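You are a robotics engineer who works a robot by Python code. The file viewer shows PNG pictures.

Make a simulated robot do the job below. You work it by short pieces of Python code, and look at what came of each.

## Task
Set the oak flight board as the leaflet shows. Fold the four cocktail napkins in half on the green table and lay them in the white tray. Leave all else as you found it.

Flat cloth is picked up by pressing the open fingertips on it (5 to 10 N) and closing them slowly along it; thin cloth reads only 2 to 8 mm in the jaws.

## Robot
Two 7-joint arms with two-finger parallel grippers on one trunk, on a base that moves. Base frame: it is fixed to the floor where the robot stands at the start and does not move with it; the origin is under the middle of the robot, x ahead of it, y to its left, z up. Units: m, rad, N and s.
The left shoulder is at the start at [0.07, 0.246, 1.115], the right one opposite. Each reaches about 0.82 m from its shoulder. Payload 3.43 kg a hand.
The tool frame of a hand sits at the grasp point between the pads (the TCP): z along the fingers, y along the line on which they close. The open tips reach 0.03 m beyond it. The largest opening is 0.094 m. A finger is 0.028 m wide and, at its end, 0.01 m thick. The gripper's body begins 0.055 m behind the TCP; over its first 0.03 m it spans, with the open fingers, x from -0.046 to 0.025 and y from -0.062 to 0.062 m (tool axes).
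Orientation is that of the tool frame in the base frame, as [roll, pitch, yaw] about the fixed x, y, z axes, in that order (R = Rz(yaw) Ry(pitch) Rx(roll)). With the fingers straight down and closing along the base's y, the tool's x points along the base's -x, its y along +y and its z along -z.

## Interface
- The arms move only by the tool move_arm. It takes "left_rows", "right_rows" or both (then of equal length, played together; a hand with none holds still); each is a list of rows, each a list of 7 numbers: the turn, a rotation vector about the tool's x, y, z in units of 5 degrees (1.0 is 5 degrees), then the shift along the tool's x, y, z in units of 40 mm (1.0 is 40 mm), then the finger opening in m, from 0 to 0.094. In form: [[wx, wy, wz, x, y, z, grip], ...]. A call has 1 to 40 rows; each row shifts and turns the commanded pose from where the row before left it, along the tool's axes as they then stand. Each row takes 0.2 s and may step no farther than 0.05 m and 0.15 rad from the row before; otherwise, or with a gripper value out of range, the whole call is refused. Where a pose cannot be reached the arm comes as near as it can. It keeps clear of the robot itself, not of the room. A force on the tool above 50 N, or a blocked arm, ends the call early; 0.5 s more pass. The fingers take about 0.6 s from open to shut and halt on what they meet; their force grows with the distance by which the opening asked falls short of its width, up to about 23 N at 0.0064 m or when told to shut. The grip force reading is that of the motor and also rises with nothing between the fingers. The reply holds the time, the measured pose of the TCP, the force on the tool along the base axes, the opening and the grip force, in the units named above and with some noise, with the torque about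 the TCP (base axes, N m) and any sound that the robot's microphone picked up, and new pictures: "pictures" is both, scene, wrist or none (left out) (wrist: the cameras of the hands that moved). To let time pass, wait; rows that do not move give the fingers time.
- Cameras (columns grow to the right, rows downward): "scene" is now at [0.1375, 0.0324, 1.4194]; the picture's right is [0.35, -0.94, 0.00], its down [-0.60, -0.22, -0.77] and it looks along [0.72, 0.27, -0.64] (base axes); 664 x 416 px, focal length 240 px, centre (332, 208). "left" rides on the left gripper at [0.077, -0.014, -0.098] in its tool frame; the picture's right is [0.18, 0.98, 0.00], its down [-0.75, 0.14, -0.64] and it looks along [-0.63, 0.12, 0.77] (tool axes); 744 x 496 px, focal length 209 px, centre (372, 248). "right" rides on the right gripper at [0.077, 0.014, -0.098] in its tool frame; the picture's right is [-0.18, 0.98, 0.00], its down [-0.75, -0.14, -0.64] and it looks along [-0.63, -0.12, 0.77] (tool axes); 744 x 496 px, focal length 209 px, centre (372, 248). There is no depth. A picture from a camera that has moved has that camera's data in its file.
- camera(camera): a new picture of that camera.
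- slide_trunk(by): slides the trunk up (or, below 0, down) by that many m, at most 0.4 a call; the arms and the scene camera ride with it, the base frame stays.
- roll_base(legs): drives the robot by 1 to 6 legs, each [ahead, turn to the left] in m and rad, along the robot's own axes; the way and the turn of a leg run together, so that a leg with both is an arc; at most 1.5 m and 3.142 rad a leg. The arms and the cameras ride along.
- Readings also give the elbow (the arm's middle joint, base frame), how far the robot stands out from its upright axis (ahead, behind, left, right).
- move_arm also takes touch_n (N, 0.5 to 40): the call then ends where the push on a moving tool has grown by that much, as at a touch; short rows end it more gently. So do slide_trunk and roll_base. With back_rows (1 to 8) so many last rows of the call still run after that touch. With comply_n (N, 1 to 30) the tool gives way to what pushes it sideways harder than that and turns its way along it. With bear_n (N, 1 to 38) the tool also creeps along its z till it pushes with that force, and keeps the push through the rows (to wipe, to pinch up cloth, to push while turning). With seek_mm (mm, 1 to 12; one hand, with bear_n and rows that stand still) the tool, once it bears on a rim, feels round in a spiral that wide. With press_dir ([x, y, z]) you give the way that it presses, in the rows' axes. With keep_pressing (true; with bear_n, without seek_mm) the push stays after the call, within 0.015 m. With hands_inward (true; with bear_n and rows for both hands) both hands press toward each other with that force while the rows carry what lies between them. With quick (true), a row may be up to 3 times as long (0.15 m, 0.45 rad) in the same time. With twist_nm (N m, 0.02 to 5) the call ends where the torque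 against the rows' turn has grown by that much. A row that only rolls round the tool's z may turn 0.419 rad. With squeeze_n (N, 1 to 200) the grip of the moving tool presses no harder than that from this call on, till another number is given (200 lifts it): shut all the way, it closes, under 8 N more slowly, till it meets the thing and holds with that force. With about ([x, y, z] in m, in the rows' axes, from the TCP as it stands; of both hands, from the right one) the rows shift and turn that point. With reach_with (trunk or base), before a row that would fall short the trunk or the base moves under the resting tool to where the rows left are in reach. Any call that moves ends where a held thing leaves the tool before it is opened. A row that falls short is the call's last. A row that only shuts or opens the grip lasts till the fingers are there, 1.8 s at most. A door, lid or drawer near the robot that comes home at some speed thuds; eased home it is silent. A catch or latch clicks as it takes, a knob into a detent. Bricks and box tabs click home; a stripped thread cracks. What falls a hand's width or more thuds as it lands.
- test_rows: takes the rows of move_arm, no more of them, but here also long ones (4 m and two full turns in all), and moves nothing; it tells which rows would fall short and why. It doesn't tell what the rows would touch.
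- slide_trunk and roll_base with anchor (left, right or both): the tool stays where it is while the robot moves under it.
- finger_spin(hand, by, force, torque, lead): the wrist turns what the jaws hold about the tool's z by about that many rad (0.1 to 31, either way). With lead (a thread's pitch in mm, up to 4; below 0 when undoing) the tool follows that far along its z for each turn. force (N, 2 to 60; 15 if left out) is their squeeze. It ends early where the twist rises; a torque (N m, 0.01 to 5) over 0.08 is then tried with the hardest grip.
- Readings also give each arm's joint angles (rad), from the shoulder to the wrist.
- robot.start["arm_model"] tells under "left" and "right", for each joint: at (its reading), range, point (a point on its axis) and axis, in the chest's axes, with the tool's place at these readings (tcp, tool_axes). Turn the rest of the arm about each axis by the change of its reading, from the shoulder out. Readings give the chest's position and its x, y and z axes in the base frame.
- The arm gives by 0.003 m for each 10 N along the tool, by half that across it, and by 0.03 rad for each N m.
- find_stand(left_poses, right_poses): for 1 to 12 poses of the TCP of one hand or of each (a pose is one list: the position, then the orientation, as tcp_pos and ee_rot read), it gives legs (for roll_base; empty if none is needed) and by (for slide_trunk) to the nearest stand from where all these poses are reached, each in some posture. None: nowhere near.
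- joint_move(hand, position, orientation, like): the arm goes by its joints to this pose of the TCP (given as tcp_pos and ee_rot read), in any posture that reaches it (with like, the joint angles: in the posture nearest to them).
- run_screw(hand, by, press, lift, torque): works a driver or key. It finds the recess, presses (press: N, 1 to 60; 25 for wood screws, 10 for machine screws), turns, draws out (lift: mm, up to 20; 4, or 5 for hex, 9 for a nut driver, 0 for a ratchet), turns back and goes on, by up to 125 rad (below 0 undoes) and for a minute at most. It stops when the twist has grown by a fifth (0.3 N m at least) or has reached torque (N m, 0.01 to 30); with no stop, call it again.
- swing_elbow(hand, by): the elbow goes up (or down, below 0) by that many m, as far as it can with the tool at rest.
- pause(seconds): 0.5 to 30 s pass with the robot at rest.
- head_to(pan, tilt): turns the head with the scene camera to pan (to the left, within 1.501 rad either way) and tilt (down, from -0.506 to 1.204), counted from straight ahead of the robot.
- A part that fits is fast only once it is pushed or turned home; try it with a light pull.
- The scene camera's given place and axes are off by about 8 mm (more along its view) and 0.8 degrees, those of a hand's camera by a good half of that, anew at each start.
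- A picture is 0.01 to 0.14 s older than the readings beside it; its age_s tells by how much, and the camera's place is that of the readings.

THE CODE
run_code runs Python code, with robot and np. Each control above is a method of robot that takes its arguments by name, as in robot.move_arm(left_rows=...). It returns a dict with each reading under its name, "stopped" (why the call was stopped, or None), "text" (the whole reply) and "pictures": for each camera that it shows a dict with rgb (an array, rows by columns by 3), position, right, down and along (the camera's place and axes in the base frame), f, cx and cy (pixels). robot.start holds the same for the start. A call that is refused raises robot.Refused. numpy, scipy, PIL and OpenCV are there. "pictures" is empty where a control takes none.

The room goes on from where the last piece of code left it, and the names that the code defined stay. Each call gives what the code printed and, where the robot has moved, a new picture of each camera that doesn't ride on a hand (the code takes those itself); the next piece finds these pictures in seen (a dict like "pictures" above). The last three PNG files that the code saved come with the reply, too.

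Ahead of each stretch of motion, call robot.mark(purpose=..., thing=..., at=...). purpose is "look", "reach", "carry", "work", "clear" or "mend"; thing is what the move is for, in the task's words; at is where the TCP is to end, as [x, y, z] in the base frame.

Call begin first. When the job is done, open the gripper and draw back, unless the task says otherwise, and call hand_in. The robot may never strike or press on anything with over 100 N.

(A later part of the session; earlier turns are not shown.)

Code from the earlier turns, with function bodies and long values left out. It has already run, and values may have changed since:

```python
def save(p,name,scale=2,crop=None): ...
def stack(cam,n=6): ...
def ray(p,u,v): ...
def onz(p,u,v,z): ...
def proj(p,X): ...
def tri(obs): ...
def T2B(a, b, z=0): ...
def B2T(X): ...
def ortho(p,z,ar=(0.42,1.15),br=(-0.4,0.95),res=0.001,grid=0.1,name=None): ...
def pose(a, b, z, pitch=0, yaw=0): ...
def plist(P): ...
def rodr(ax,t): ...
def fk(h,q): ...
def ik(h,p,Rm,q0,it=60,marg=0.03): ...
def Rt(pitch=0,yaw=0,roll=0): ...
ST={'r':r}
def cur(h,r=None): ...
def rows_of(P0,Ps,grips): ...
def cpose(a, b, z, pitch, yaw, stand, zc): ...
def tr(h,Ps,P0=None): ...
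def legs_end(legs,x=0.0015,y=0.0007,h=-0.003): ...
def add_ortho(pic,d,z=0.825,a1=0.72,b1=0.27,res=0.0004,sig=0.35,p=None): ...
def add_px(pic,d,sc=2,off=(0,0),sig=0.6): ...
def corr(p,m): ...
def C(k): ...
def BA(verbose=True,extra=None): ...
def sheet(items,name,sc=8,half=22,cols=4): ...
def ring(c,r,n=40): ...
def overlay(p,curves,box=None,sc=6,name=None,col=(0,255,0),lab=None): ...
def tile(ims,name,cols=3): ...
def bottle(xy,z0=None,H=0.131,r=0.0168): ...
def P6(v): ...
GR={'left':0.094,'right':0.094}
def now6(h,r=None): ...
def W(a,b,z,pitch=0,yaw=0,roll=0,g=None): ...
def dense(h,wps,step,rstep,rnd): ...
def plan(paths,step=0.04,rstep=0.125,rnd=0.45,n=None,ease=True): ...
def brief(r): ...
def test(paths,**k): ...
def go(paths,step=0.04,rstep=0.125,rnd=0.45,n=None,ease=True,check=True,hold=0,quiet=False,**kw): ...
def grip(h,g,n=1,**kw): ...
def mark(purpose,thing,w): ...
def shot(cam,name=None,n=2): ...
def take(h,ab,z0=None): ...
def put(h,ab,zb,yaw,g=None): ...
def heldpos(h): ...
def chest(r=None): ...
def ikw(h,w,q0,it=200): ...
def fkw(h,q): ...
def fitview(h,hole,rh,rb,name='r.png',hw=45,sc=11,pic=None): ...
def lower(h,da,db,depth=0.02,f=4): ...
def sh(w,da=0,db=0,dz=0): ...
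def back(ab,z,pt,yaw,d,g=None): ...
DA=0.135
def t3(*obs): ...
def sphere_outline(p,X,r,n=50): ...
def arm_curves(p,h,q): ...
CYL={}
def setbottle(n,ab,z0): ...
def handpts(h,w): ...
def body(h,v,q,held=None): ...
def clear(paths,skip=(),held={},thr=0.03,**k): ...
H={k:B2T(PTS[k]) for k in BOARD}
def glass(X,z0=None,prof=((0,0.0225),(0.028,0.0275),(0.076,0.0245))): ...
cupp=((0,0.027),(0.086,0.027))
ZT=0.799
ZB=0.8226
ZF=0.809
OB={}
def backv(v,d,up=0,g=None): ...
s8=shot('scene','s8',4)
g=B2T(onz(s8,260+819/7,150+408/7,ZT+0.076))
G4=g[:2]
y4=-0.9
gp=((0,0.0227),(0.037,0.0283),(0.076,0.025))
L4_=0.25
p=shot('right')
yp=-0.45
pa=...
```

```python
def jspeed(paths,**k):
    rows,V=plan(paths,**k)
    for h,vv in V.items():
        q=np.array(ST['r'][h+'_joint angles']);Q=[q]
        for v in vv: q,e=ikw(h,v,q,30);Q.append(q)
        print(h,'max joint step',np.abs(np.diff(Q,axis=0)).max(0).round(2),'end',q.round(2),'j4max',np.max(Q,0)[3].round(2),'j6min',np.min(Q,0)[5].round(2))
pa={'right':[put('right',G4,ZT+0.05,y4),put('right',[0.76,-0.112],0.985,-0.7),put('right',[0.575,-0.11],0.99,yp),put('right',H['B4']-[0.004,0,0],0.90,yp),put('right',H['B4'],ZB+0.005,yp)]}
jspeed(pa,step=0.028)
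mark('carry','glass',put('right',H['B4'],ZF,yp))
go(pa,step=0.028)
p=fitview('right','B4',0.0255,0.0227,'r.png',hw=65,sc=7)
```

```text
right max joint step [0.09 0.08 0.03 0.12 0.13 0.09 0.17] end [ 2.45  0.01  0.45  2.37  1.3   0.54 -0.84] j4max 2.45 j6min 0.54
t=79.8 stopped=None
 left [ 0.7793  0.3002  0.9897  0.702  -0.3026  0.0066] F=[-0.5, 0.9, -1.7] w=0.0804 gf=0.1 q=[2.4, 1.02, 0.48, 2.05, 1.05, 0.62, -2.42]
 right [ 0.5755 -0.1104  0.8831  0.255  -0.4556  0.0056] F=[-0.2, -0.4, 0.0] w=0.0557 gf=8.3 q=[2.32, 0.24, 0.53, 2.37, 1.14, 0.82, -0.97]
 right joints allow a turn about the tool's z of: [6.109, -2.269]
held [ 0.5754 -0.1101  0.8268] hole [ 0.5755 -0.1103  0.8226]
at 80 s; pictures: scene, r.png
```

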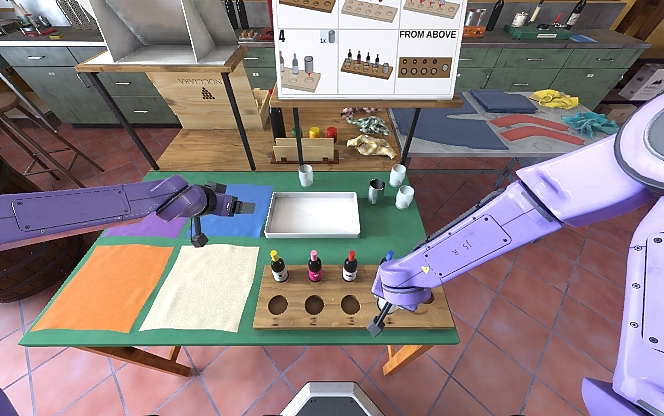

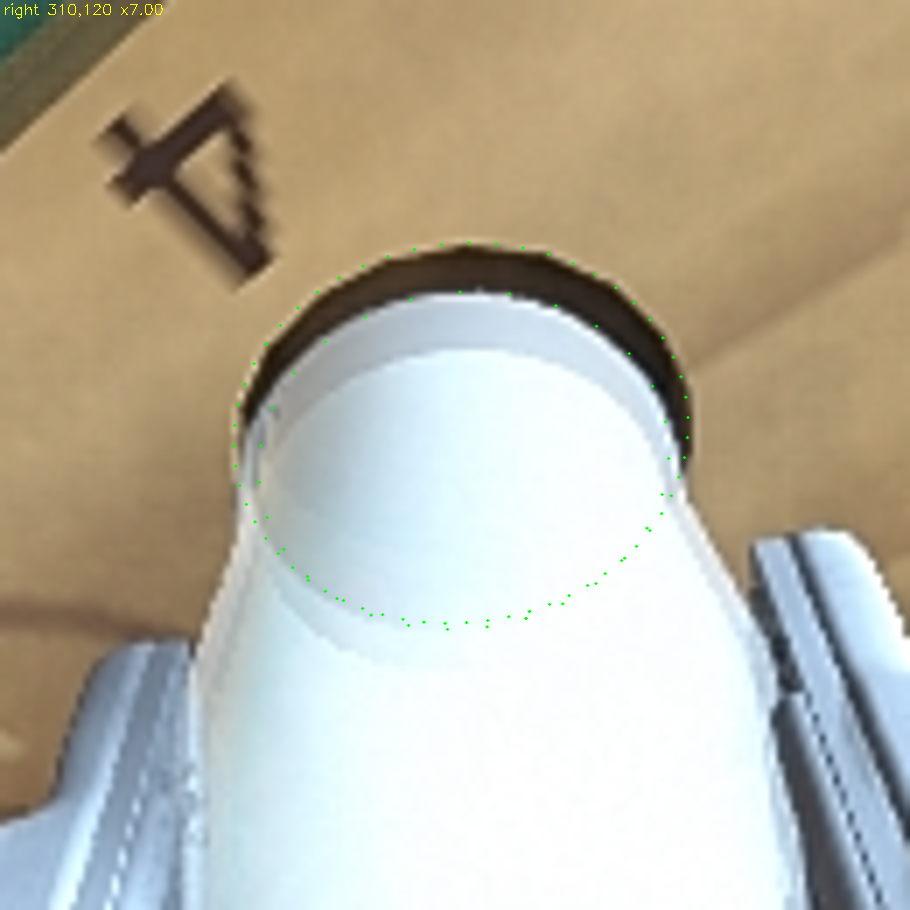

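```python
r=lower('right',0.0,0.0,0.023,f=3.5)
assert heldpos('right')[2]<0.812
CYL['G4']=(*H['B4'][:2],0.0285,ZF+0.076)
G3=OB['G3'][:2];L3_=0.5;y3=0.0
v=now6('right')
mark('clear','glass',W(v[0],v[1],0.95))
r=grip('right',0.076)
pa={'right':[W(v[0]-0.003,v[1],0.96,v[3],v[4]),W(0.62,-0.17,0.995,0.3,-0.3),W(0.78,-0.22,0.975,0.45,-0.05,g=0.08),back(G3,ZT+0.056,L3_,y3,0.08,g=0.08)]}
clear(pa,thr=0.04,step=0.03);jspeed(pa,step=0.03)
```

```text
t=82.0 stopped=stopped in row 8 (right hand): the force on the tool changed by as much as was asked; the commanded pose now lies on the row's line, as far along as the tool got
 left [ 0.7793  0.3002  0.9896  0.702  -0.3026  0.0066] F=[-0.4, 1.2, -0.9] w=0.0804 gf=0.0 q=[2.4, 1.02, 0.48, 2.05, 1.05, 0.62, -2.42]
 right [ 0.576  -0.1102  0.865   0.257  -0.4556  0.0056] F=[-0.6, -0.3, 0.7] w=0.0555 gf=8.6 q=[2.26, 0.22, 0.52, 2.34, 1.07, 0.81, -0.91]
 right joints allow a turn about the tool's z of: [6.109, -1.92]
 stopped in row 8 (right hand): the force on the tool changed by as much as was asked; the commanded pose now lies on the row's line, as far along as the tool got
foot [ 0.576  -0.11    0.8087]
t=82.6 stopped=None
 left [ 0.7792  0.3003  0.9898  0.702  -0.3026  0.0066] F=[-0.3, 1.0, -1.1] w=0.0804 gf=0.0 q=[2.4, 1.02, 0.48, 2.05, 1.05, 0.62, -2.42]
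 right [ 0.5761 -0.1102  0.8649  0.257  -0.4556  0.0056] F=[-0.7, -0.3, 1.0] w=0.0756 gf=0.0 q=[2.26, 0.22, 0.52, 2.34, 1.07, 0.81, -0.91]
 left_mean force: [-0.33, 1.0, -1.16]
 right_mean force: [-0.54, -0.29, 0.87]
 right joints allow a turn about the tool's z of: [6.109, -1.92]
right 18 rows {'board': (0.028, 0, 'hand'), 'G3': (0.028, 17, 'hand'), 'cup': (0.038, 17, 'hand'), 'blu': (0.033, 0, 'hand'), 'bluneck': (0.013, 5, 'hand'), 'G4': (0.009, 0, 'hand')}
between arms 0.319
every row is in reach
right max joint step [0.1  0.07 0.07 0.14 0.12 0.04 0.16] end [ 1.98  0.46  0.58  1.3   1.7   0.66 -2.6 ] j4max 2.44 j6min 0.65
at 83 s; pictures: scene
```

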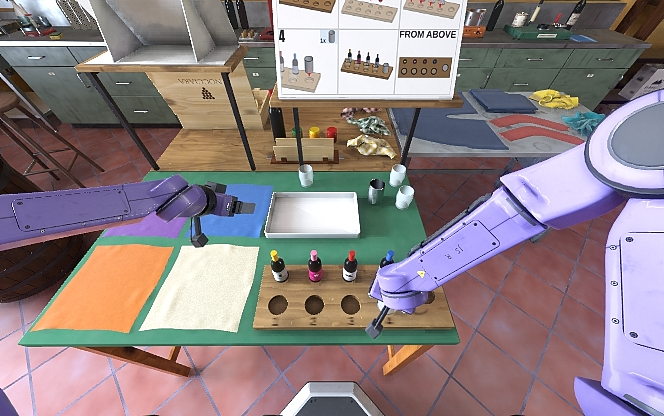

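```python
pa={'right':[W(v[0]-0.003,v[1],1.0,v[3],v[4]),W(0.63,-0.17,1.02,0.3,-0.3),W(0.78,-0.22,0.985,0.45,-0.05,g=0.08),back(G3,ZT+0.056,L3_,y3,0.08,g=0.08)]}
clear(pa,thr=0.04,step=0.03)
mark('reach','glass',W(*G3,ZT+0.056))
go(pa,step=0.03)
p=shot('right');overlay(p,glass(T2B(*G3),prof=gp),box=(290,100,460,270),sc=5,name='r.png');
```

```text
right 19 rows {'board': (0.029, 0, 'hand'), 'G3': (0.028, 18, 'hand'), 'cup': (0.038, 18, 'hand'), 'blu': (0.032, 0, 'hand'), 'bluneck': (0.033, 0, 'hand'), 'G4': (0.009, 0, 'hand')}
between arms 0.308
every row is in reach
t=86.9 stopped=None
 left [ 0.7793  0.3002  0.9898  0.702  -0.3026  0.0066] F=[-0.3, 1.3, -1.1] w=0.0804 gf=0.1 q=[2.41, 1.02, 0.48, 2.05, 1.05, 0.62, -2.43]
 right [ 0.908  -0.2272  0.9241  0.494   0.0016  0.0016] F=[-1.0, -1.3, 0.0] w=0.0787 gf=0.0 q=[1.96, 0.48, 0.62, 1.29, 1.66, 0.69, -2.61]
 right joints allow a turn about the tool's z of: [6.109, -0.349]
at 87 s; pictures: scene, r.png
```

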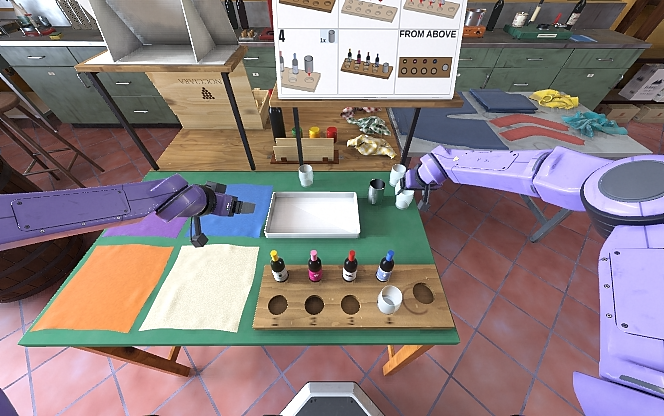

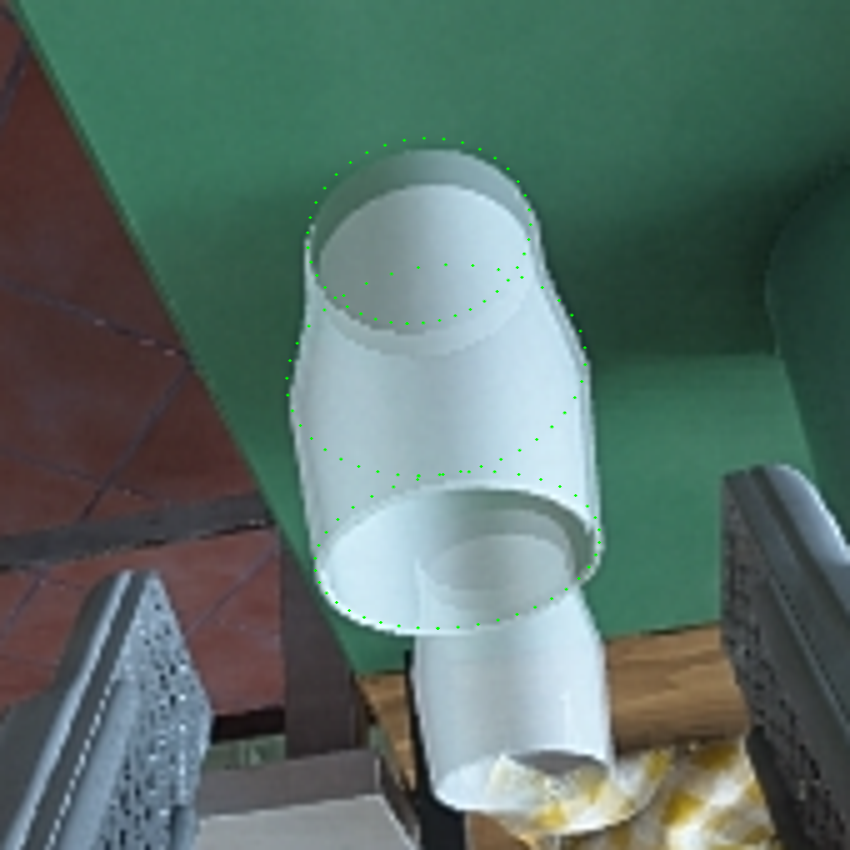

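```python
G3=G3+[0.0015,0.0003]
go({'right':[W(*G3,ZT+0.057,L3_,y3)]},step=0.02,quiet=True)
r=grip('right',0.0,squeeze_n=10)
take('right',G3);CYL.pop('G3')
yp=0.35
pa={'right':[put('right',G3-[0.01,0],ZT+0.04,y3),put('right',[0.80,-0.15],0.93,0.1),put('right',[0.73,-0.06],0.99,0.2),put('right',[0.572,0.15],0.99,yp),put('right',H['B1']-[0.004,0,0],0.90,yp),put('right',H['B1'],ZB+0.005,yp)]}
GR['right']=0.056;clear(pa,thr=0.04,step=0.03,held={'right':(0.027,0.076)});GR['right']=0;jspeed(pa,step=0.03)
```

```text
t=90.1 stopped=None
 left [ 0.7793  0.3003  0.9897  0.702  -0.3026  0.0066] F=[-0.3, 1.3, -1.2] w=0.0804 gf=0.1 q=[2.41, 1.02, 0.48, 2.05, 1.05, 0.62, -2.43]
 right [ 0.9476 -0.2255  0.8566  0.501   0.0046 -0.0066] F=[0.0, -1.2, 0.8] w=0.0565 gf=9.5 q=[1.67, 0.36, 0.74, 0.91, 1.74, 0.67, -2.78]
 left_mean force: [-0.17, 1.38, -1.0]
 right_mean force: [-0.59, -1.32, 0.65]
 right joints allow a turn about the tool's z of: [6.109, -0.175]
bottom in tool [0.0276 0.0003 0.0505]
right 28 rows {'board': (0.007, 27, 'held'), 'cup': (0.026, 0, 'hand'), 'yel': (0.031, 27, 'hand')}
between arms 0.097
every row is in reach
right max joint step [0.14 0.07 0.05 0.15 0.15 0.07 0.1 ] end [ 2.11 -0.37  0.96  1.84  1.06  0.96 -1.39] j4max 2.11 j6min 0.67
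at 90 s; pictures: scene
```

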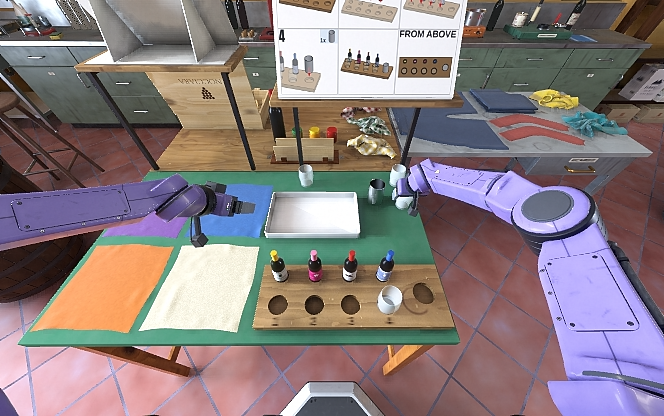

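```python
mark('carry','glass',put('right',H['B1'],ZF,yp))
go(pa,step=0.03)
p=fitview('right','B1',0.0255,0.0232,'r.png',hw=70,sc=6)
```

```text
t=96.9 stopped=None
 left [ 0.7793  0.3003  0.9897  0.702  -0.3026  0.0066] F=[-0.4, 1.1, -1.0] w=0.0804 gf=0.0 q=[2.4, 1.02, 0.48, 2.05, 1.05, 0.62, -2.43]
 right [ 0.5753  0.1742  0.8849  0.503   0.3506 -0.0066] F=[-0.4, -1.4, -0.6] w=0.0565 gf=9.3 q=[1.8, -0.19, 1.09, 1.84, 0.74, 1.3, -1.63]
 right joints allow a turn about the tool's z of: [5.76, -1.571]
held [0.5754 0.1743 0.8273] hole [0.5744 0.1746 0.8226]
at 97 s; pictures: scene, r.png
```

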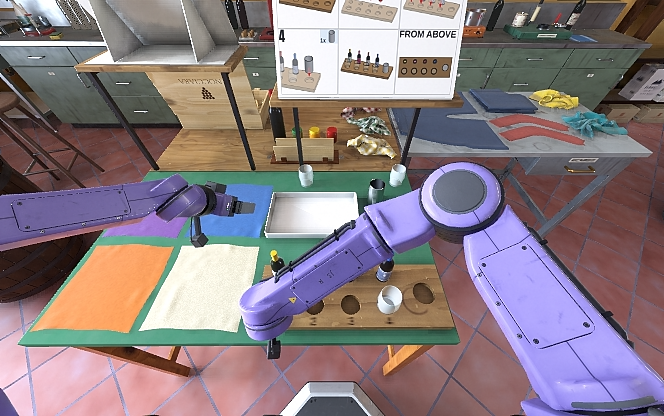

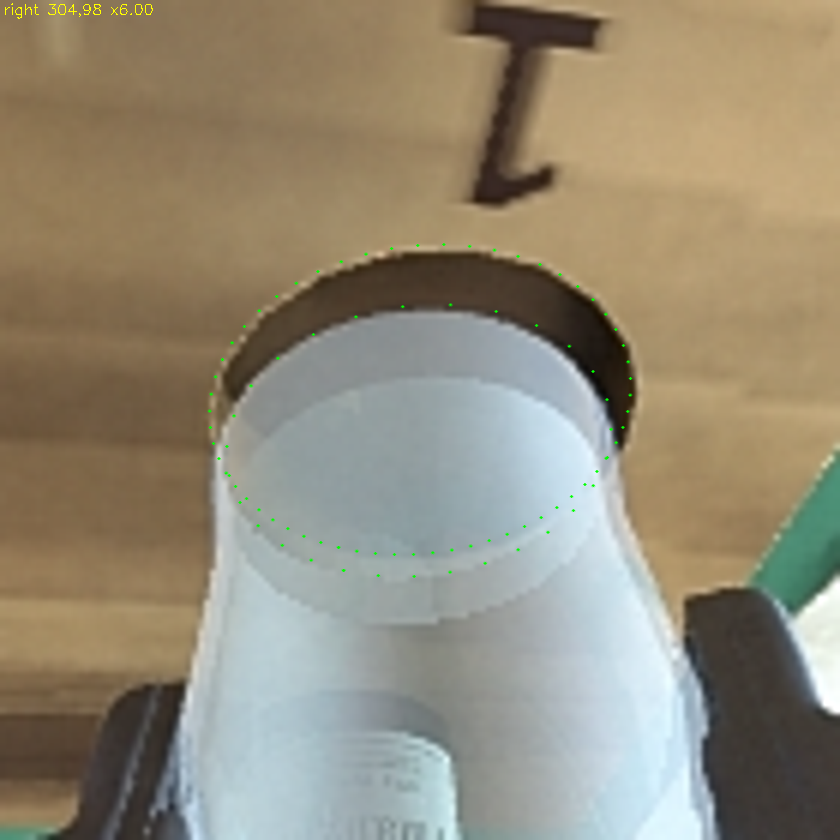

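```python
r=lower('right',-0.0008,0.0007,0.024,f=3.5)
assert heldpos('right')[2]<0.812
CYL['G3']=(*H['B1'][:2],0.0285,ZF+0.076)
v=now6('right')
mark('clear','glass',W(v[0],v[1],1.0))
r=grip('right',0.076)
LG=0.68;y2=0.2;y1=-0.26
stR=W(0.80,-0.24,0.96,LG,y2,g=0.08)
pa={'right':[W(v[0]-0.004,v[1],1.0,v[3],v[4]),W(0.62,0.08,1.03,0.52,0.3),W(0.74,-0.16,1.015,0.62,0.22),stR]}
clear(pa,thr=0.04,step=0.035);jspeed(pa,step=0.035)
```

```text
t=99.3 stopped=stopped in row 9 (right hand): the force on the tool changed by as much as was asked; the commanded pose now lies on the row's line, as far along as the tool got
 left [ 0.7794  0.3004  0.9894  0.702  -0.3026  0.0066] F=[-0.5, 1.3, -1.2] w=0.0804 gf=0.0 q=[2.4, 1.02, 0.48, 2.05, 1.05, 0.62, -2.43]
 right [ 0.5749  0.1754  0.8664  0.503   0.3506 -0.0086] F=[-0.8, -1.6, 0.8] w=0.0565 gf=9.2 q=[1.77, -0.21, 1.06, 1.81, 0.71, 1.28, -1.6]
 right joints allow a turn about the tool's z of: [5.76, -1.222]
 stopped in row 9 (right hand): the force on the tool changed by as much as was asked; the commanded pose now lies on the row's line, as far along as the tool got
foot [0.575  0.1753 0.8088]
t=99.9 stopped=None
 left [ 0.7793  0.3004  0.9897  0.702  -0.3026  0.0066] F=[-0.2, 1.1, -1.3] w=0.0804 gf=0.2 q=[2.4, 1.02, 0.48, 2.05, 1.05, 0.62, -2.43]
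 right [ 0.574   0.1755  0.8662  0.504   0.3506 -0.0086] F=[-0.6, -1.6, 0.7] w=0.0765 gf=0.0 q=[1.77, -0.22, 1.05, 1.81, 0.71, 1.28, -1.6]
 left_mean force: [-0.23, 1.23, -1.41]
 right_mean force: [-0.59, -1.75, 0.71]
 right joints allow a turn about the tool's z of: [5.76, -1.222]
right 19 rows {'board': (0.033, 0, 'hand'), 'yel': (0.032, 0, 'hand'), 'G3': (0.008, 0, 'hand')}
between arms 0.093
every row is in reach
right max joint step [0.07 0.11 0.07 0.08 0.07 0.09 0.08] end [ 2.    1.1   0.88  1.94  0.88  0.81 -2.45] j4max 2.25 j6min 0.81
at 100 s; pictures: scene
```

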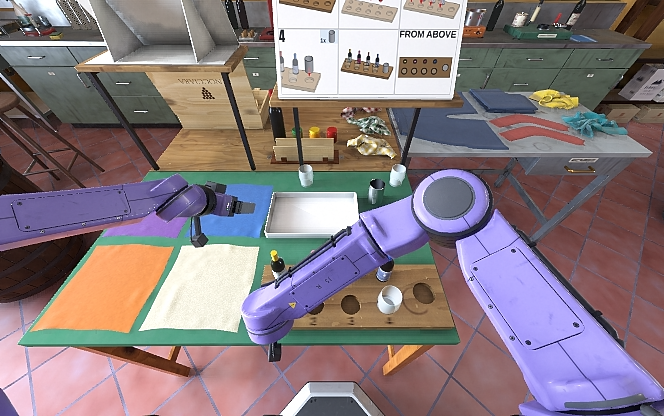

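```python
G1=np.array([1.0628,0.1338]);G2=np.array([1.0665,-0.2222])
for k,g in[('G1',G1),('G2',G2)]: CYL[k]=(*g,0.0285,0.876)
mark('reach','two far glasses',W(*G2,ZT+0.057))
go(pa,step=0.035,quiet=True)
r=robot.roll_base(legs=[[DA,0.0]]);ST['r']=r;brief(r);print(r['robot x, y, heading'],B2T(r['chest position']))
pa={'left':[W(0.95,0.22,0.945,LG,y1),back(G1,ZT+0.057,LG,y1,0.08,g=0.08)],'right':[back(G2,ZT+0.057,LG,y2,0.08,g=0.08)]}
clear(pa,thr=0.05,step=0.025)
pb={h:pa[h]+[W(*g,ZT+0.057,LG,y)] for h,g,y in[('left',G1,y1),('right',G2,y2)]}
clear(pb,thr=0.05,step=0.025)
```

```text
t=106.1 stopped=None
 left [ 0.916   0.2997  0.9888  0.702  -0.3026  0.0066] F=[-0.6, 1.1, -1.5] w=0.0804 gf=0.0 q=[2.4, 1.02, 0.48, 2.05, 1.05, 0.62, -2.43]
 right [ 0.9367 -0.2418  0.9578  0.677   0.1936  0.0066] F=[-1.0, -2.5, 0.2] w=0.0795 gf=0.0 q=[2.0, 1.1, 0.87, 1.94, 0.88, 0.8, -2.45]
[0.3329, 0.1307, 0.274] [0.357  0.0337 1.1759]
left 9 rows {'shelf': (0.049, 8, 'arm'), 'beamL': (0.047, 7, 'wrist'), 'G1': (0.029, 8, 'hand')}
right 9 rows {'beamR': (0.045, 6, 'wrist'), 'G2': (0.029, 8, 'hand'), 'cup': (0.036, 5, 'hand')}
between arms 0.258
every row is in reach
left 13 rows {'beamL': (0.049, 7, 'wrist'), 'postL': (0.021, 12, 'hand'), 'G1': (0.012, 12, 'hand')}
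right 13 rows {'beamR': (0.046, 5, 'wrist'), 'postR': (0.019, 12, 'hand'), 'G2': (0.012, 12, 'hand'), 'cup': (0.027, 12, 'hand')}
between arms 0.235
every row is in reach
at 106 s; pictures: scene
```

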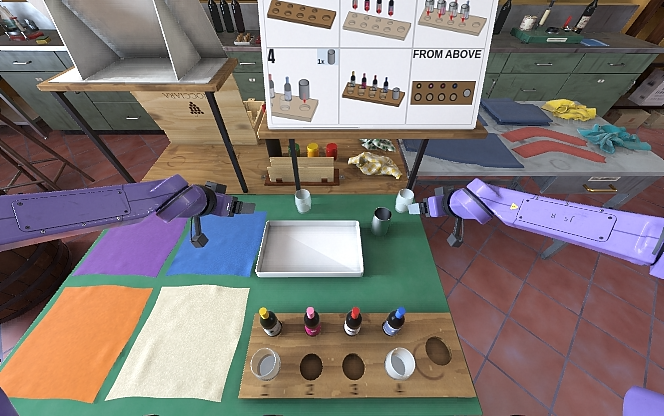

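```python
go(pa,step=0.022)
pL=shot('left');pR=shot('right')
tile([overlay(pL,glass(T2B(*G1),prof=gp),box=(290,100,460,270),sc=4.5),overlay(pR,glass(T2B(*G2),prof=gp),box=(290,100,460,270),sc=4.5)],'a.png',2)
```

```text
t=108.8 stopped=None
 left [ 1.0126  0.1464  0.9188  0.679  -0.2604  0.0016] F=[-0.6, 1.7, -1.3] w=0.0804 gf=0.0 q=[1.9, 0.41, 0.79, 1.52, 1.03, 0.62, -2.09]
 right [ 1.0162 -0.2324  0.919   0.679   0.1936  0.0066] F=[-0.6, -2.1, 0.5] w=0.0795 gf=0.0 q=[1.82, 0.82, 0.92, 1.55, 1.08, 0.62, -2.5]
 left joints allow a turn about the tool's z of: [4.363, -6.283]
 right joints allow a turn about the tool's z of: [6.283, -4.189]
at 109 s; pictures: scene, a.png
```

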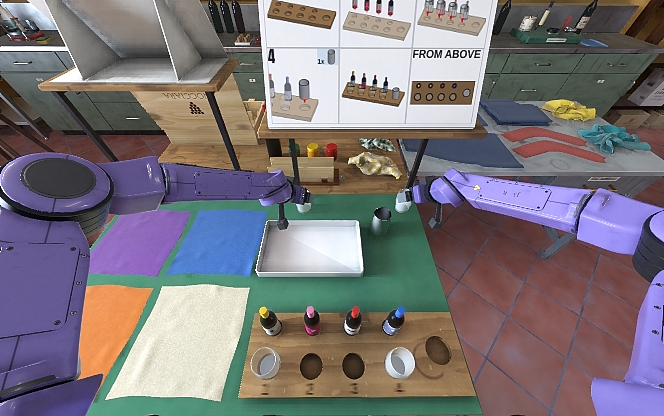

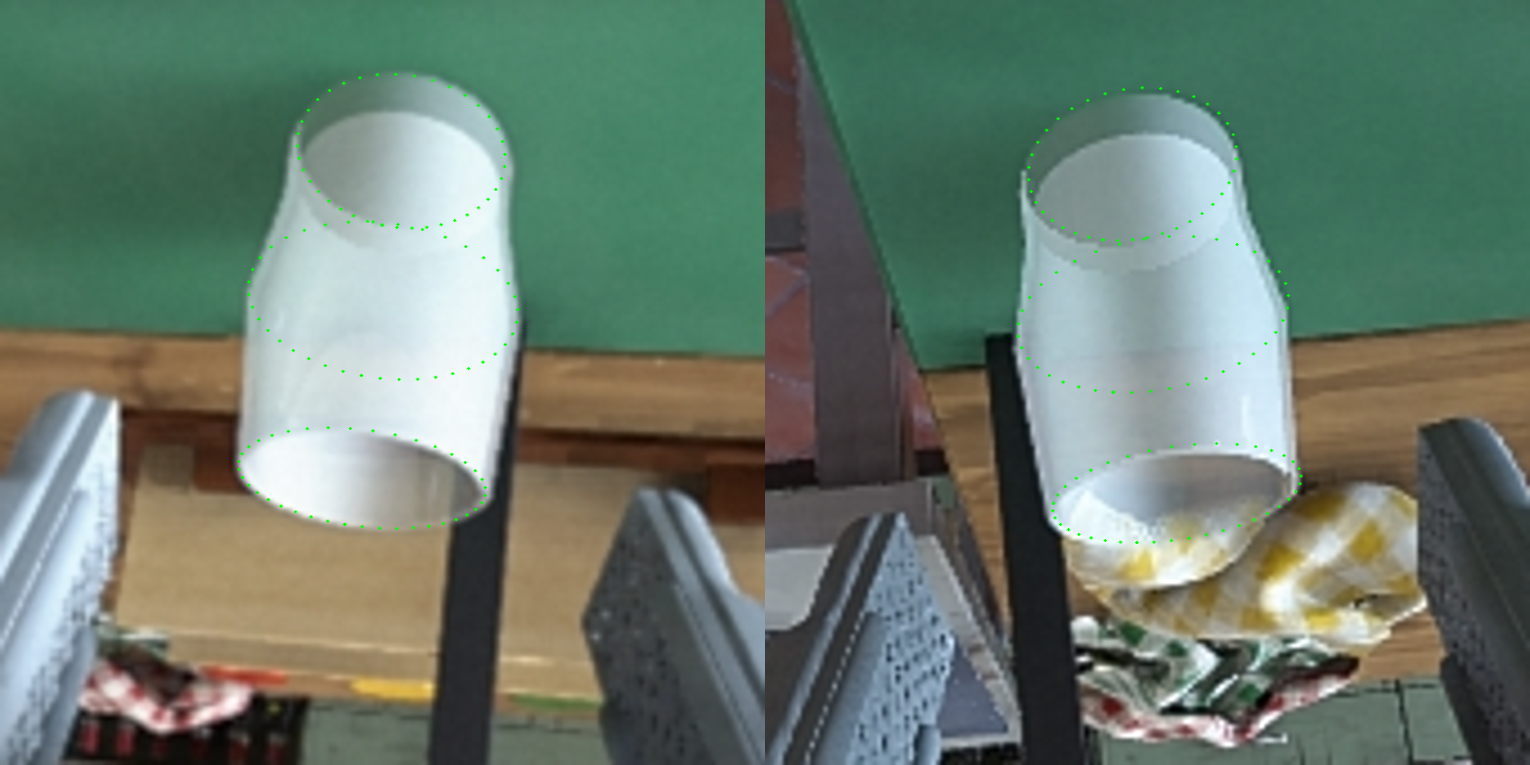

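```python
def near(g,y,d): return g-d*np.array([np.cos(y),np.sin(y)])
go({'left':[W(*near(G1,y1,0.004),ZT+0.056,LG,y1)],'right':[W(*near(G2,y2,0.003),ZT+0.056,LG,y2)]},step=0.02,quiet=True)
r=robot.move_arm(left_rows=[[0]*7],right_rows=[[0]*7],squeeze_n=10);ST['r']=r;GR.update(left=0.,right=0.);brief(r)
take('left',G1);take('right',G2+[0.001,0]);CYL.pop('G1');CYL.pop('G2')
pa={'left':[put('left',near(G1,y1,0.01),ZT+0.05,y1),put('left',[0.96,0.2],ZT+0.075,y1),put('left',[0.90,0.25],0.93,-0.35)],
    'right':[put('right',near(G2,y2,0.005),ZT+0.04,y2),put('right',[0.97,-0.235],ZT+0.085,y2),put('right',[0.89,-0.19],0.955,0.25)]}
GR.update(left=0.056,right=0.056);clear(pa,thr=0.05,step=0.025,held={'left':(0.027,0.076),'right':(0.027,0.076)});GR.update(left=0.,right=0.)
ypr=0.35;ypl=-0.35
print(tr('right',[P6(w) for w in pa['right']+[sh(w,-DA) for w in [put('right',[0.70,-0.08],0.99,0.3),put('right',[0.572,0.06],0.99,ypr),put('right',H['B2'],0.92,ypr),put('right',H['B2'],0.805,ypr)]]])['text'])
print(tr('left',[P6(w) for w in pa['left']+[sh(w,-DA) for w in [put('left',[0.70,0.14],0.99,ypl),put('left',[0.572,0.0],0.99,ypl),put('left',H['B3'],0.92,ypl),put('left',H['B3'],0.805,ypl)]]])['text'])
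```

```text
t=112.3 stopped=None
 left [ 1.059   0.1352  0.8556  0.679  -0.2624  0.0016] F=[-0.6, 1.7, -1.1] w=0.0566 gf=8.8 q=[1.67, 0.25, 0.82, 1.14, 1.19, 0.51, -2.25]
 right [ 1.0637 -0.2228  0.8557  0.686   0.2106 -0.0066] F=[-0.5, -2.7, 0.6] w=0.0566 gf=9.1 q=[1.61, 0.61, 0.96, 1.2, 1.24, 0.48, -2.59]
 left_mean force: [-0.5, 1.43, -0.93]
 right_mean force: [-0.8, -2.38, 0.36]
 left joints allow a turn about the tool's z of: [0.873, -6.283]
 right joints allow a turn about the tool's z of: [6.283, -0.524]
bottom in tool [ 0.0324 -0.0001  0.0466]
bottom in tool [0.033  0.0003 0.0463]
left 12 rows {'shelf': (0.046, 2, 'arm'), 'beamL': (0.048, 2, 'arm'), 'postL': (0.03, 0, 'hand'), 'trayB': (0.028, 3, 'held'), 'trayL': (0.048, 6, 'held')}
right 12 rows {'beamR': (0.049, 4, 'wrist'), 'postR': (0.026, 0, 'hand'), 'cup': (0.029, 0, 'hand')}
between arms 0.238
every row is in reach
every row is in reach
every row is in reach
at 112 s; pictures: scene
```

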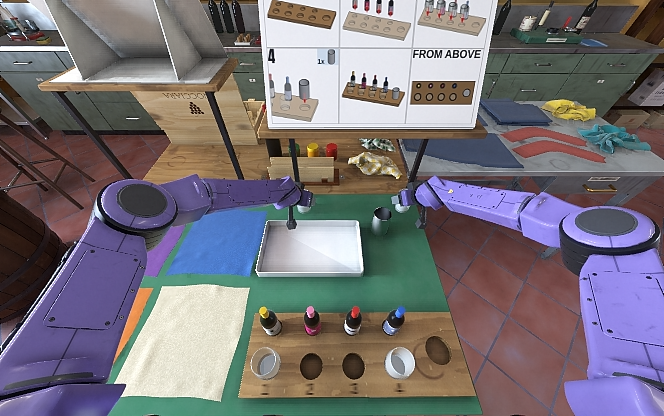

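```python
mark('carry','two glasses',put('right',H['B2'],ZF,ypr))
go(pa,step=0.025,quiet=True)
r=robot.roll_base(legs=[[-DA,0.0]]);ST['r']=r;brief(r);print(r['robot x, y, heading'],B2T(r['chest position']))
pa={'right':[put('right',[0.70,-0.09],0.99,0.3),put('right',[0.57,0.065],0.99,ypr),put('right',H['B2']-[0.003,0,0],0.91,ypr),put('right',H['B2'],ZB+0.005,ypr)]}
GR.update(left=0.056,right=0.056);clear(pa,thr=0.04,step=0.028,held={'right':(0.027,0.076)});GR.update(left=0.,right=0.);jspeed(pa,step=0.028)
```

```text
t=116.9 stopped=None
 left [ 0.7594  0.2514  0.9864  0.682  -0.3456  0.0004] F=[-0.5, 1.6, -2.1] w=0.0566 gf=9.5 q=[2.36, 0.93, 0.54, 2.12, 0.97, 0.64, -2.28]
 right [ 0.7502 -0.19    1.0128  0.684   0.2436 -0.0066] F=[-1.0, -2.4, -0.3] w=0.0565 gf=8.8 q=[2.16, 1.12, 0.88, 2.17, 0.84, 0.99, -2.41]
[0.1987, 0.0938, 0.268] [0.2187 0.0339 1.1768]
right 19 rows {'board': (0.007, 18, 'held'), 'pink': (0.031, 18, 'hand'), 'bluneck': (0.039, 3, 'held'), 'G3': (0.022, 18, 'hand')}
between arms 0.128
every row is in reach
right max joint step [0.06 0.09 0.06 0.04 0.08 0.04 0.07] end [ 1.86  0.02  0.93  2.21  0.31  1.4  -1.37] j4max 2.42 j6min 0.99
at 117 s; pictures: scene
```

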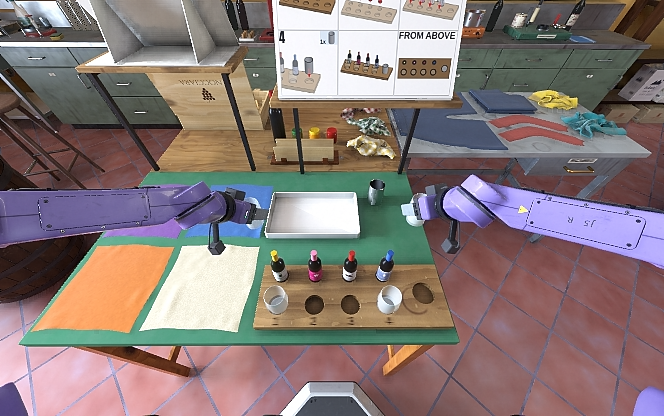

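```python
go(pa,step=0.028)
p=fitview('right','B2',0.0255,0.0232,'r.png',hw=80,sc=5.5)
```

```text
t=121.2 stopped=None
 left [ 0.761   0.2516  0.9854  0.681  -0.3446 -0.0016] F=[-0.4, 1.6, -1.8] w=0.0566 gf=8.6 q=[2.36, 0.93, 0.54, 2.12, 0.97, 0.64, -2.28]
 right [ 0.5725  0.0784  0.8834  0.686   0.3536 -0.0066] F=[-0.8, -2.9, -0.4] w=0.0565 gf=8.8 q=[1.87, 0.02, 0.93, 2.21, 0.31, 1.4, -1.36]
 right joints allow a turn about the tool's z of: [6.283, -1.396]
held [0.5761 0.0797 0.8267] hole [0.5746 0.0796 0.8226]
at 121 s; pictures: scene, r.png
```

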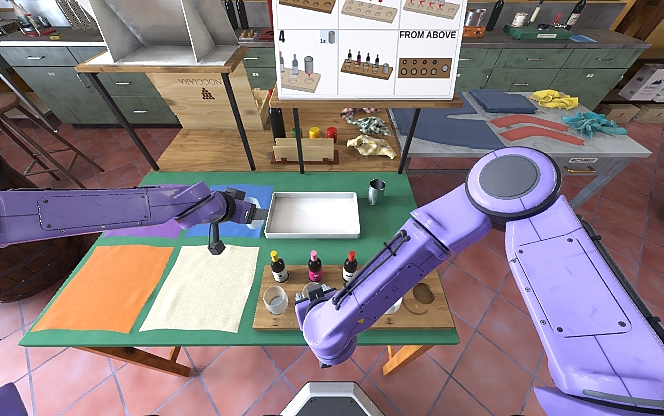

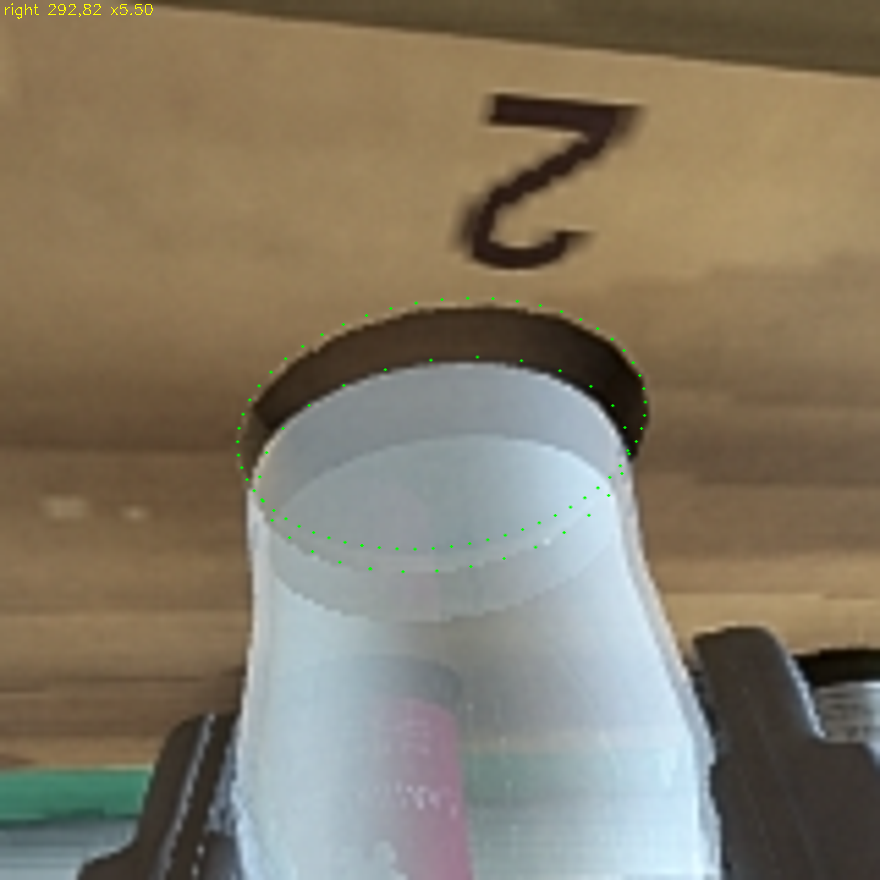

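```python
r=lower('right',-0.001,0.0002,0.024,f=3.5)
assert heldpos('right')[2]<0.812
CYL['G2']=(*H['B2'][:2],0.0285,ZF+0.076)
v=now6('right')
mark('clear','glass',W(v[0],v[1],1.0))
r=grip('right',0.075)
cup=np.array([0.968,-0.127]);LC=0.62;yc=0.15;ZC=ZT+0.064
CYL['cup']=(*cup,0.0275,ZT+0.086)
pa={'right':[W(v[0]-0.004,v[1],1.005,v[3],v[4]),W(0.63,0.02,1.035,0.66,0.3),W(0.78,-0.12,1.01,LC,0.2),back(cup,ZC,LC,yc,0.085,g=0.08)]}
GR['left']=0.056
clear(pa,thr=0.04,step=0.033);jspeed(pa,step=0.033);GR['left']=0
print(tr('right',[P6(w) for w in pa['right']+[W(*cup,ZC,LC,yc),W(0.95,-0.13,ZC+0.04,LC,yc),W(0.75,-0.21,0.93,LC,0.6),W(*H['B5'][:2],0.91,LC,0.9),W(*H['B5'][:2],0.87,LC,0.9)]])['text'])
```

```text
t=123.5 stopped=stopped in row 9 (right hand): the force on the tool changed by as much as was asked; the commanded pose now lies on the row's line, as far along as the tool got
 left [ 0.761   0.2517  0.9852  0.681  -0.3446 -0.0016] F=[-0.3, 1.5, -2.2] w=0.0566 gf=8.3 q=[2.36, 0.93, 0.54, 2.12, 0.98, 0.64, -2.28]
 right [ 0.5716  0.0791  0.8655  0.686   0.3526 -0.0086] F=[-0.7, -2.4, 1.0] w=0.0565 gf=8.7 q=[1.82, -0.0, 0.9, 2.18, 0.26, 1.4, -1.34]
 right joints allow a turn about the tool's z of: [6.283, -1.222]
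 stopped in row 9 (right hand): the force on the tool changed by as much as was asked; the commanded pose now lies on the row's line, as far along as the tool got
foot [0.5752 0.0803 0.8088]
t=124.1 stopped=None
 left [ 0.761   0.2517  0.9854  0.681  -0.3446 -0.0016] F=[-0.7, 1.7, -2.0] w=0.0566 gf=9.0 q=[2.36, 0.93, 0.54, 2.12, 0.97, 0.64, -2.28]
 right [ 0.5718  0.0793  0.8653  0.686   0.3526 -0.0086] F=[-0.7, -2.4, 0.6] w=0.0745 gf=0.0 q=[1.82, -0.01, 0.9, 2.18, 0.26, 1.4, -1.34]
 left_mean force: [-0.27, 1.49, -1.92]
 right_mean force: [-0.7, -2.57, 0.54]
 right joints allow a turn about the tool's z of: [6.283, -1.222]
right 20 rows {'board': (0.031, 0, 'hand'), 'pink': (0.032, 0, 'hand'), 'cup': (0.033, 19, 'hand'), 'G3': (0.013, 0, 'hand'), 'G2': (0.008, 0, 'hand')}
between arms 0.127
every row is in reach
right max joint step [0.07 0.1  0.07 0.16 0.09 0.05 0.08] end [ 1.75  0.5   1.02  1.31  1.15  0.8  -2.49] j4max 2.35 j6min 0.8
every row is in reach
at 124 s; pictures: scene
```

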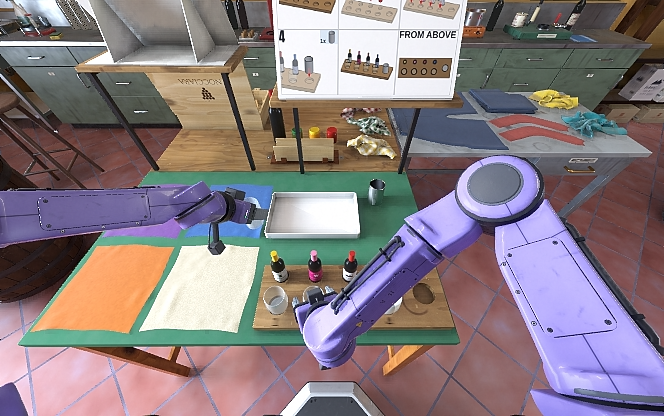

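```python
mark('reach','metal cup',W(*cup,ZC))
go(pa,step=0.033,quiet=True)
pR=shot('right');overlay(pR,glass(T2B(*cup),prof=cupp),box=(290,90,460,260),sc=4.5,name='r.png')
pa={'left':[put('left',[0.70,0.15],0.99,ypl),put('left',[0.57,0.0],0.99,ypl),put('left',H['B3']-[0.003,0,0],0.91,ypl),put('left',H['B3'],ZB+0.005,ypl)]}
GR.update(left=0.056);clear(pa,thr=0.04,step=0.028,held={'left':(0.027,0.076)});GR.update(left=0.);jspeed(pa,step=0.028)
```

```text
left 19 rows {'board': (0.007, 18, 'held'), 'red': (0.031, 18, 'hand'), 'yelneck': (0.037, 3, 'held'), 'G4': (0.022, 18, 'hand'), 'G2': (0.016, 18, 'hand')}
between arms 0.174
every row is in reach
left max joint step [0.06 0.08 0.06 0.05 0.09 0.05 0.09] end [ 2.06 -0.14  0.86  2.21  0.45  1.21 -1.13] j4max 2.42 j6min 0.64
at 129 s; pictures: scene, r.png
```

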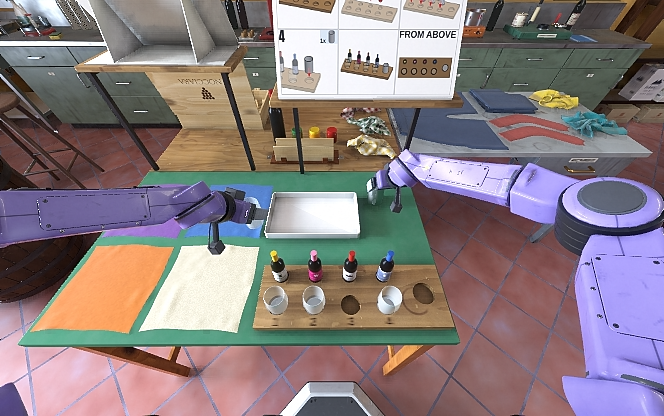

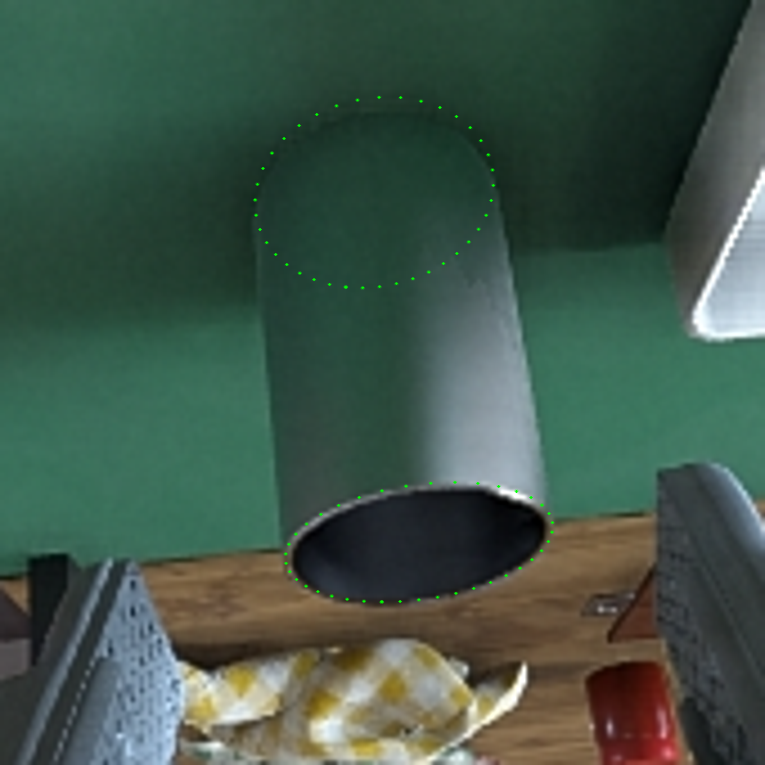

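```python
mark('carry','glass',put('left',H['B3'],ZF,ypl))
go(pa,step=0.028)
p=fitview('left','B3',0.0255,0.0232,'l.png',hw=80,sc=5.5)
```

```text
t=133.3 stopped=None
 left [ 0.5719 -0.0145  0.8842  0.681  -0.3446 -0.0016] F=[-0.2, 1.3, -1.7] w=0.0566 gf=8.3 q=[2.06, -0.14, 0.86, 2.2, 0.45, 1.21, -1.12]
 right [ 0.9187 -0.1357  0.9314  0.614   0.1486  0.0016] F=[-1.7, -2.1, 0.2] w=0.0805 gf=0.0 q=[1.76, 0.5, 1.0, 1.31, 1.17, 0.8, -2.49]
 left joints allow a turn about the tool's z of: [0.698, -6.283]
held [ 0.5757 -0.016   0.8276] hole [ 0.5751 -0.0152  0.8226]
at 133 s; pictures: scene, l.png
```

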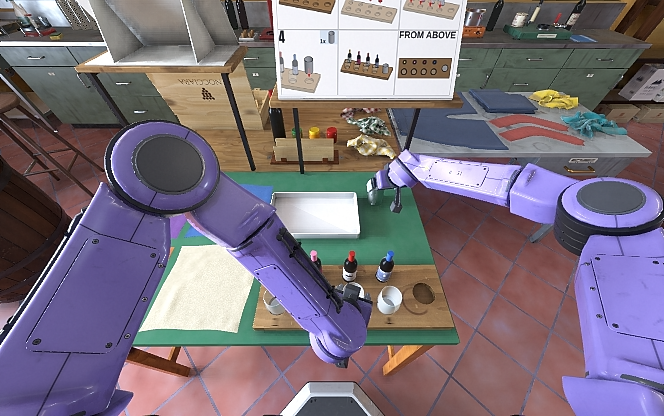

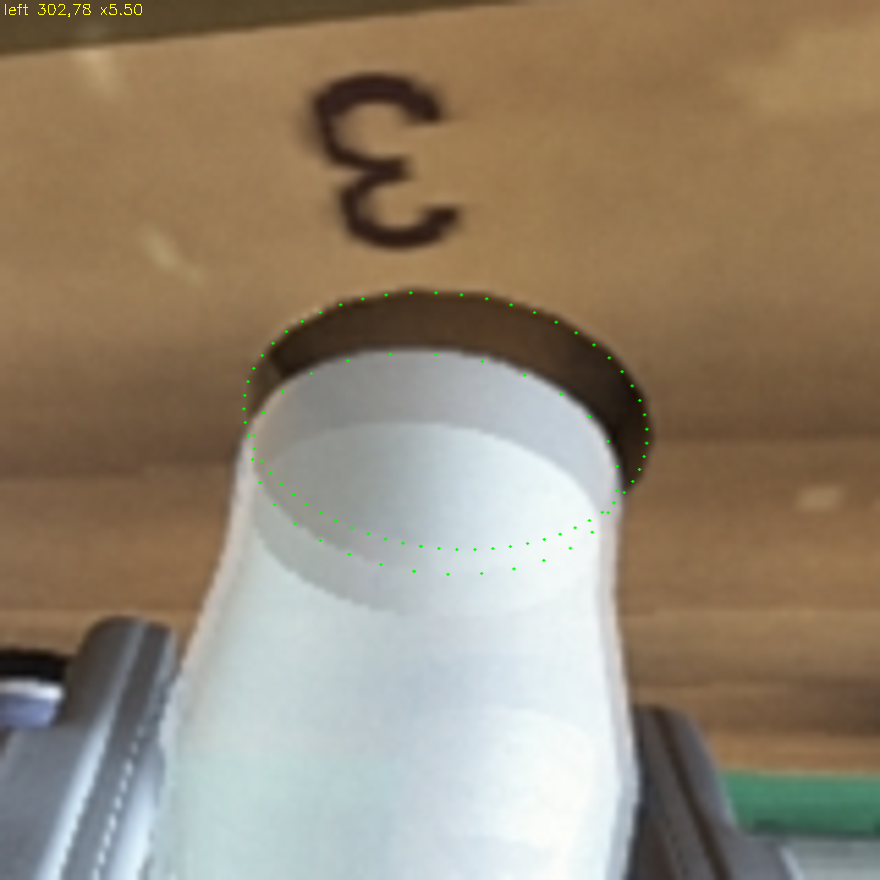

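```python
r=lower('left',0.0002,0.0013,0.024,f=3.5)
assert heldpos('left')[2]<0.812
CYL['G1']=(*H['B3'][:2],0.0285,ZF+0.076)
v=now6('left')
mark('clear','glass',W(v[0],v[1],1.0))
r=grip('left',0.075)
stL=W(0.68,0.17,1.04,0.1,0.0,g=0.05)
pa={'left':[W(v[0]-0.004,v[1],1.005,v[3],v[4]),W(0.62,0.06,1.035,0.45,-0.25),stL],'right':[W(*cup,ZC,LC,yc)]}
clear(pa,thr=0.04,step=0.03);jspeed(pa,step=0.03)
```

```text
t=135.7 stopped=stopped in row 9 (left hand): the force on the tool changed by as much as was asked; the commanded pose now lies on the row's line, as far along as the tool got
 left [ 0.5722 -0.0133  0.8655  0.681  -0.3446 -0.0004] F=[-0.5, 1.5, -0.8] w=0.0566 gf=8.8 q=[2.02, -0.17, 0.82, 2.17, 0.4, 1.21, -1.08]
 right [ 0.9186 -0.1357  0.9314  0.614   0.1486  0.0016] F=[-1.2, -2.5, 0.8] w=0.0805 gf=0.0 q=[1.76, 0.5, 1.0, 1.31, 1.17, 0.8, -2.49]
 left joints allow a turn about the tool's z of: [0.524, -6.283]
 stopped in row 9 (left hand): the force on the tool changed by as much as was asked; the commanded pose now lies on the row's line, as far along as the tool got
foot [ 0.5761 -0.0148  0.8089]
t=136.2 stopped=None
 left [ 0.5713 -0.0125  0.8654  0.681  -0.3456 -0.0004] F=[-0.6, 1.2, -0.5] w=0.0747 gf=0.0 q=[2.02, -0.17, 0.82, 2.18, 0.4, 1.22, -1.08]
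 right [ 0.9186 -0.1357  0.9315  0.614   0.1486  0.0016] F=[-1.4, -2.2, 0.3] w=0.0805 gf=0.0 q=[1.76, 0.5, 1.0, 1.31, 1.17, 0.8, -2.49]
 left_mean force: [-0.42, 1.45, -0.7]
 right_mean force: [-1.24, -2.05, 0.55]
 left joints allow a turn about the tool's z of: [0.524, -6.283]
left 13 rows {'board': (0.03, 0, 'hand'), 'red': (0.034, 0, 'hand'), 'G4': (0.015, 0, 'hand'), 'G2': (0.005, 0, 'hand'), 'G1': (0.008, 0, 'hand')}
right 13 rows {'trayB': (0.019, 12, 'hand'), 'trayR': (0.018, 12, 'hand'), 'cup': (0.012, 5, 'hand')}
between arms 0.164
every row is in reach
left max joint step [0.07 0.1  0.06 0.08 0.14 0.07 0.17] end [ 2.36  0.62  0.86  2.    1.62  1.35 -2.44] j4max 2.33 j6min 1.1
right max joint step [0.02 0.02 0.01 0.05 0.02 0.01 0.03] end [ 1.5   0.28  1.08  0.83  1.33  0.7  -2.73] j4max 1.31 j6min 0.7
at 136 s; pictures: scene
```

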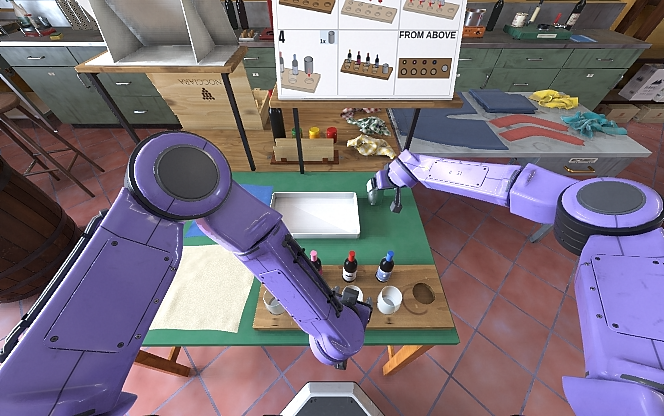

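```python
mark('reach','metal cup',W(*cup,ZC))
go(pa,step=0.025,quiet=True)
r=grip('right',0.0,squeeze_n=14)
take('right',cup+[0.001,0]);CYL.pop('cup')
yp=0.85
pa={'right':[put('right',cup-[0.008,0.003],ZT+0.04,yc),put('right',[0.78,-0.215],0.865,0.5),put('right',H['B5']+[0.005,-0.003,0],0.865,yp),put('right',H['B5'],ZB+0.005,yp)]}
GR['right']=0.054;clear(pa,thr=0.045,step=0.028,held={'right':(0.027,0.086)});GR['right']=0;jspeed(pa,step=0.028)
```

```text
t=141.4 stopped=None
 left [ 0.6806  0.1691  1.0402  0.1    -0.0054  0.0056] F=[-0.1, -0.1, -0.1] w=0.0498 gf=0.0 q=[2.35, 0.62, 0.87, 1.99, 1.61, 1.36, -2.45]
 right [ 0.9685 -0.127   0.8624  0.621   0.1496 -0.0004] F=[-0.7, -2.2, 0.7] w=0.0597 gf=13.8 q=[1.5, 0.28, 1.08, 0.83, 1.34, 0.69, -2.72]
 left_mean force: [0.03, -0.29, -0.07]
 right_mean force: [-0.98, -2.09, 0.63]
 right joints allow a turn about the tool's z of: [5.934, -0.175]
bottom in tool [0.0365 0.     0.0518]
right 18 rows {'trayB': (0.038, 0, 'hand'), 'trayR': (0.035, 0, 'hand'), 'board': (0.007, 17, 'held'), 'blu': (0.043, 13, 'hand'), 'G4': (0.034, 17, 'hand')}
between arms 0.234
every row is in reach
right max joint step [0.26 0.28 0.3  0.16 0.32 0.27 0.08] end [ 2.74  1.13 -0.21  2.38  1.11  0.26 -2.94] j4max 2.4 j6min -0.02
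at 141 s; pictures: scene
```

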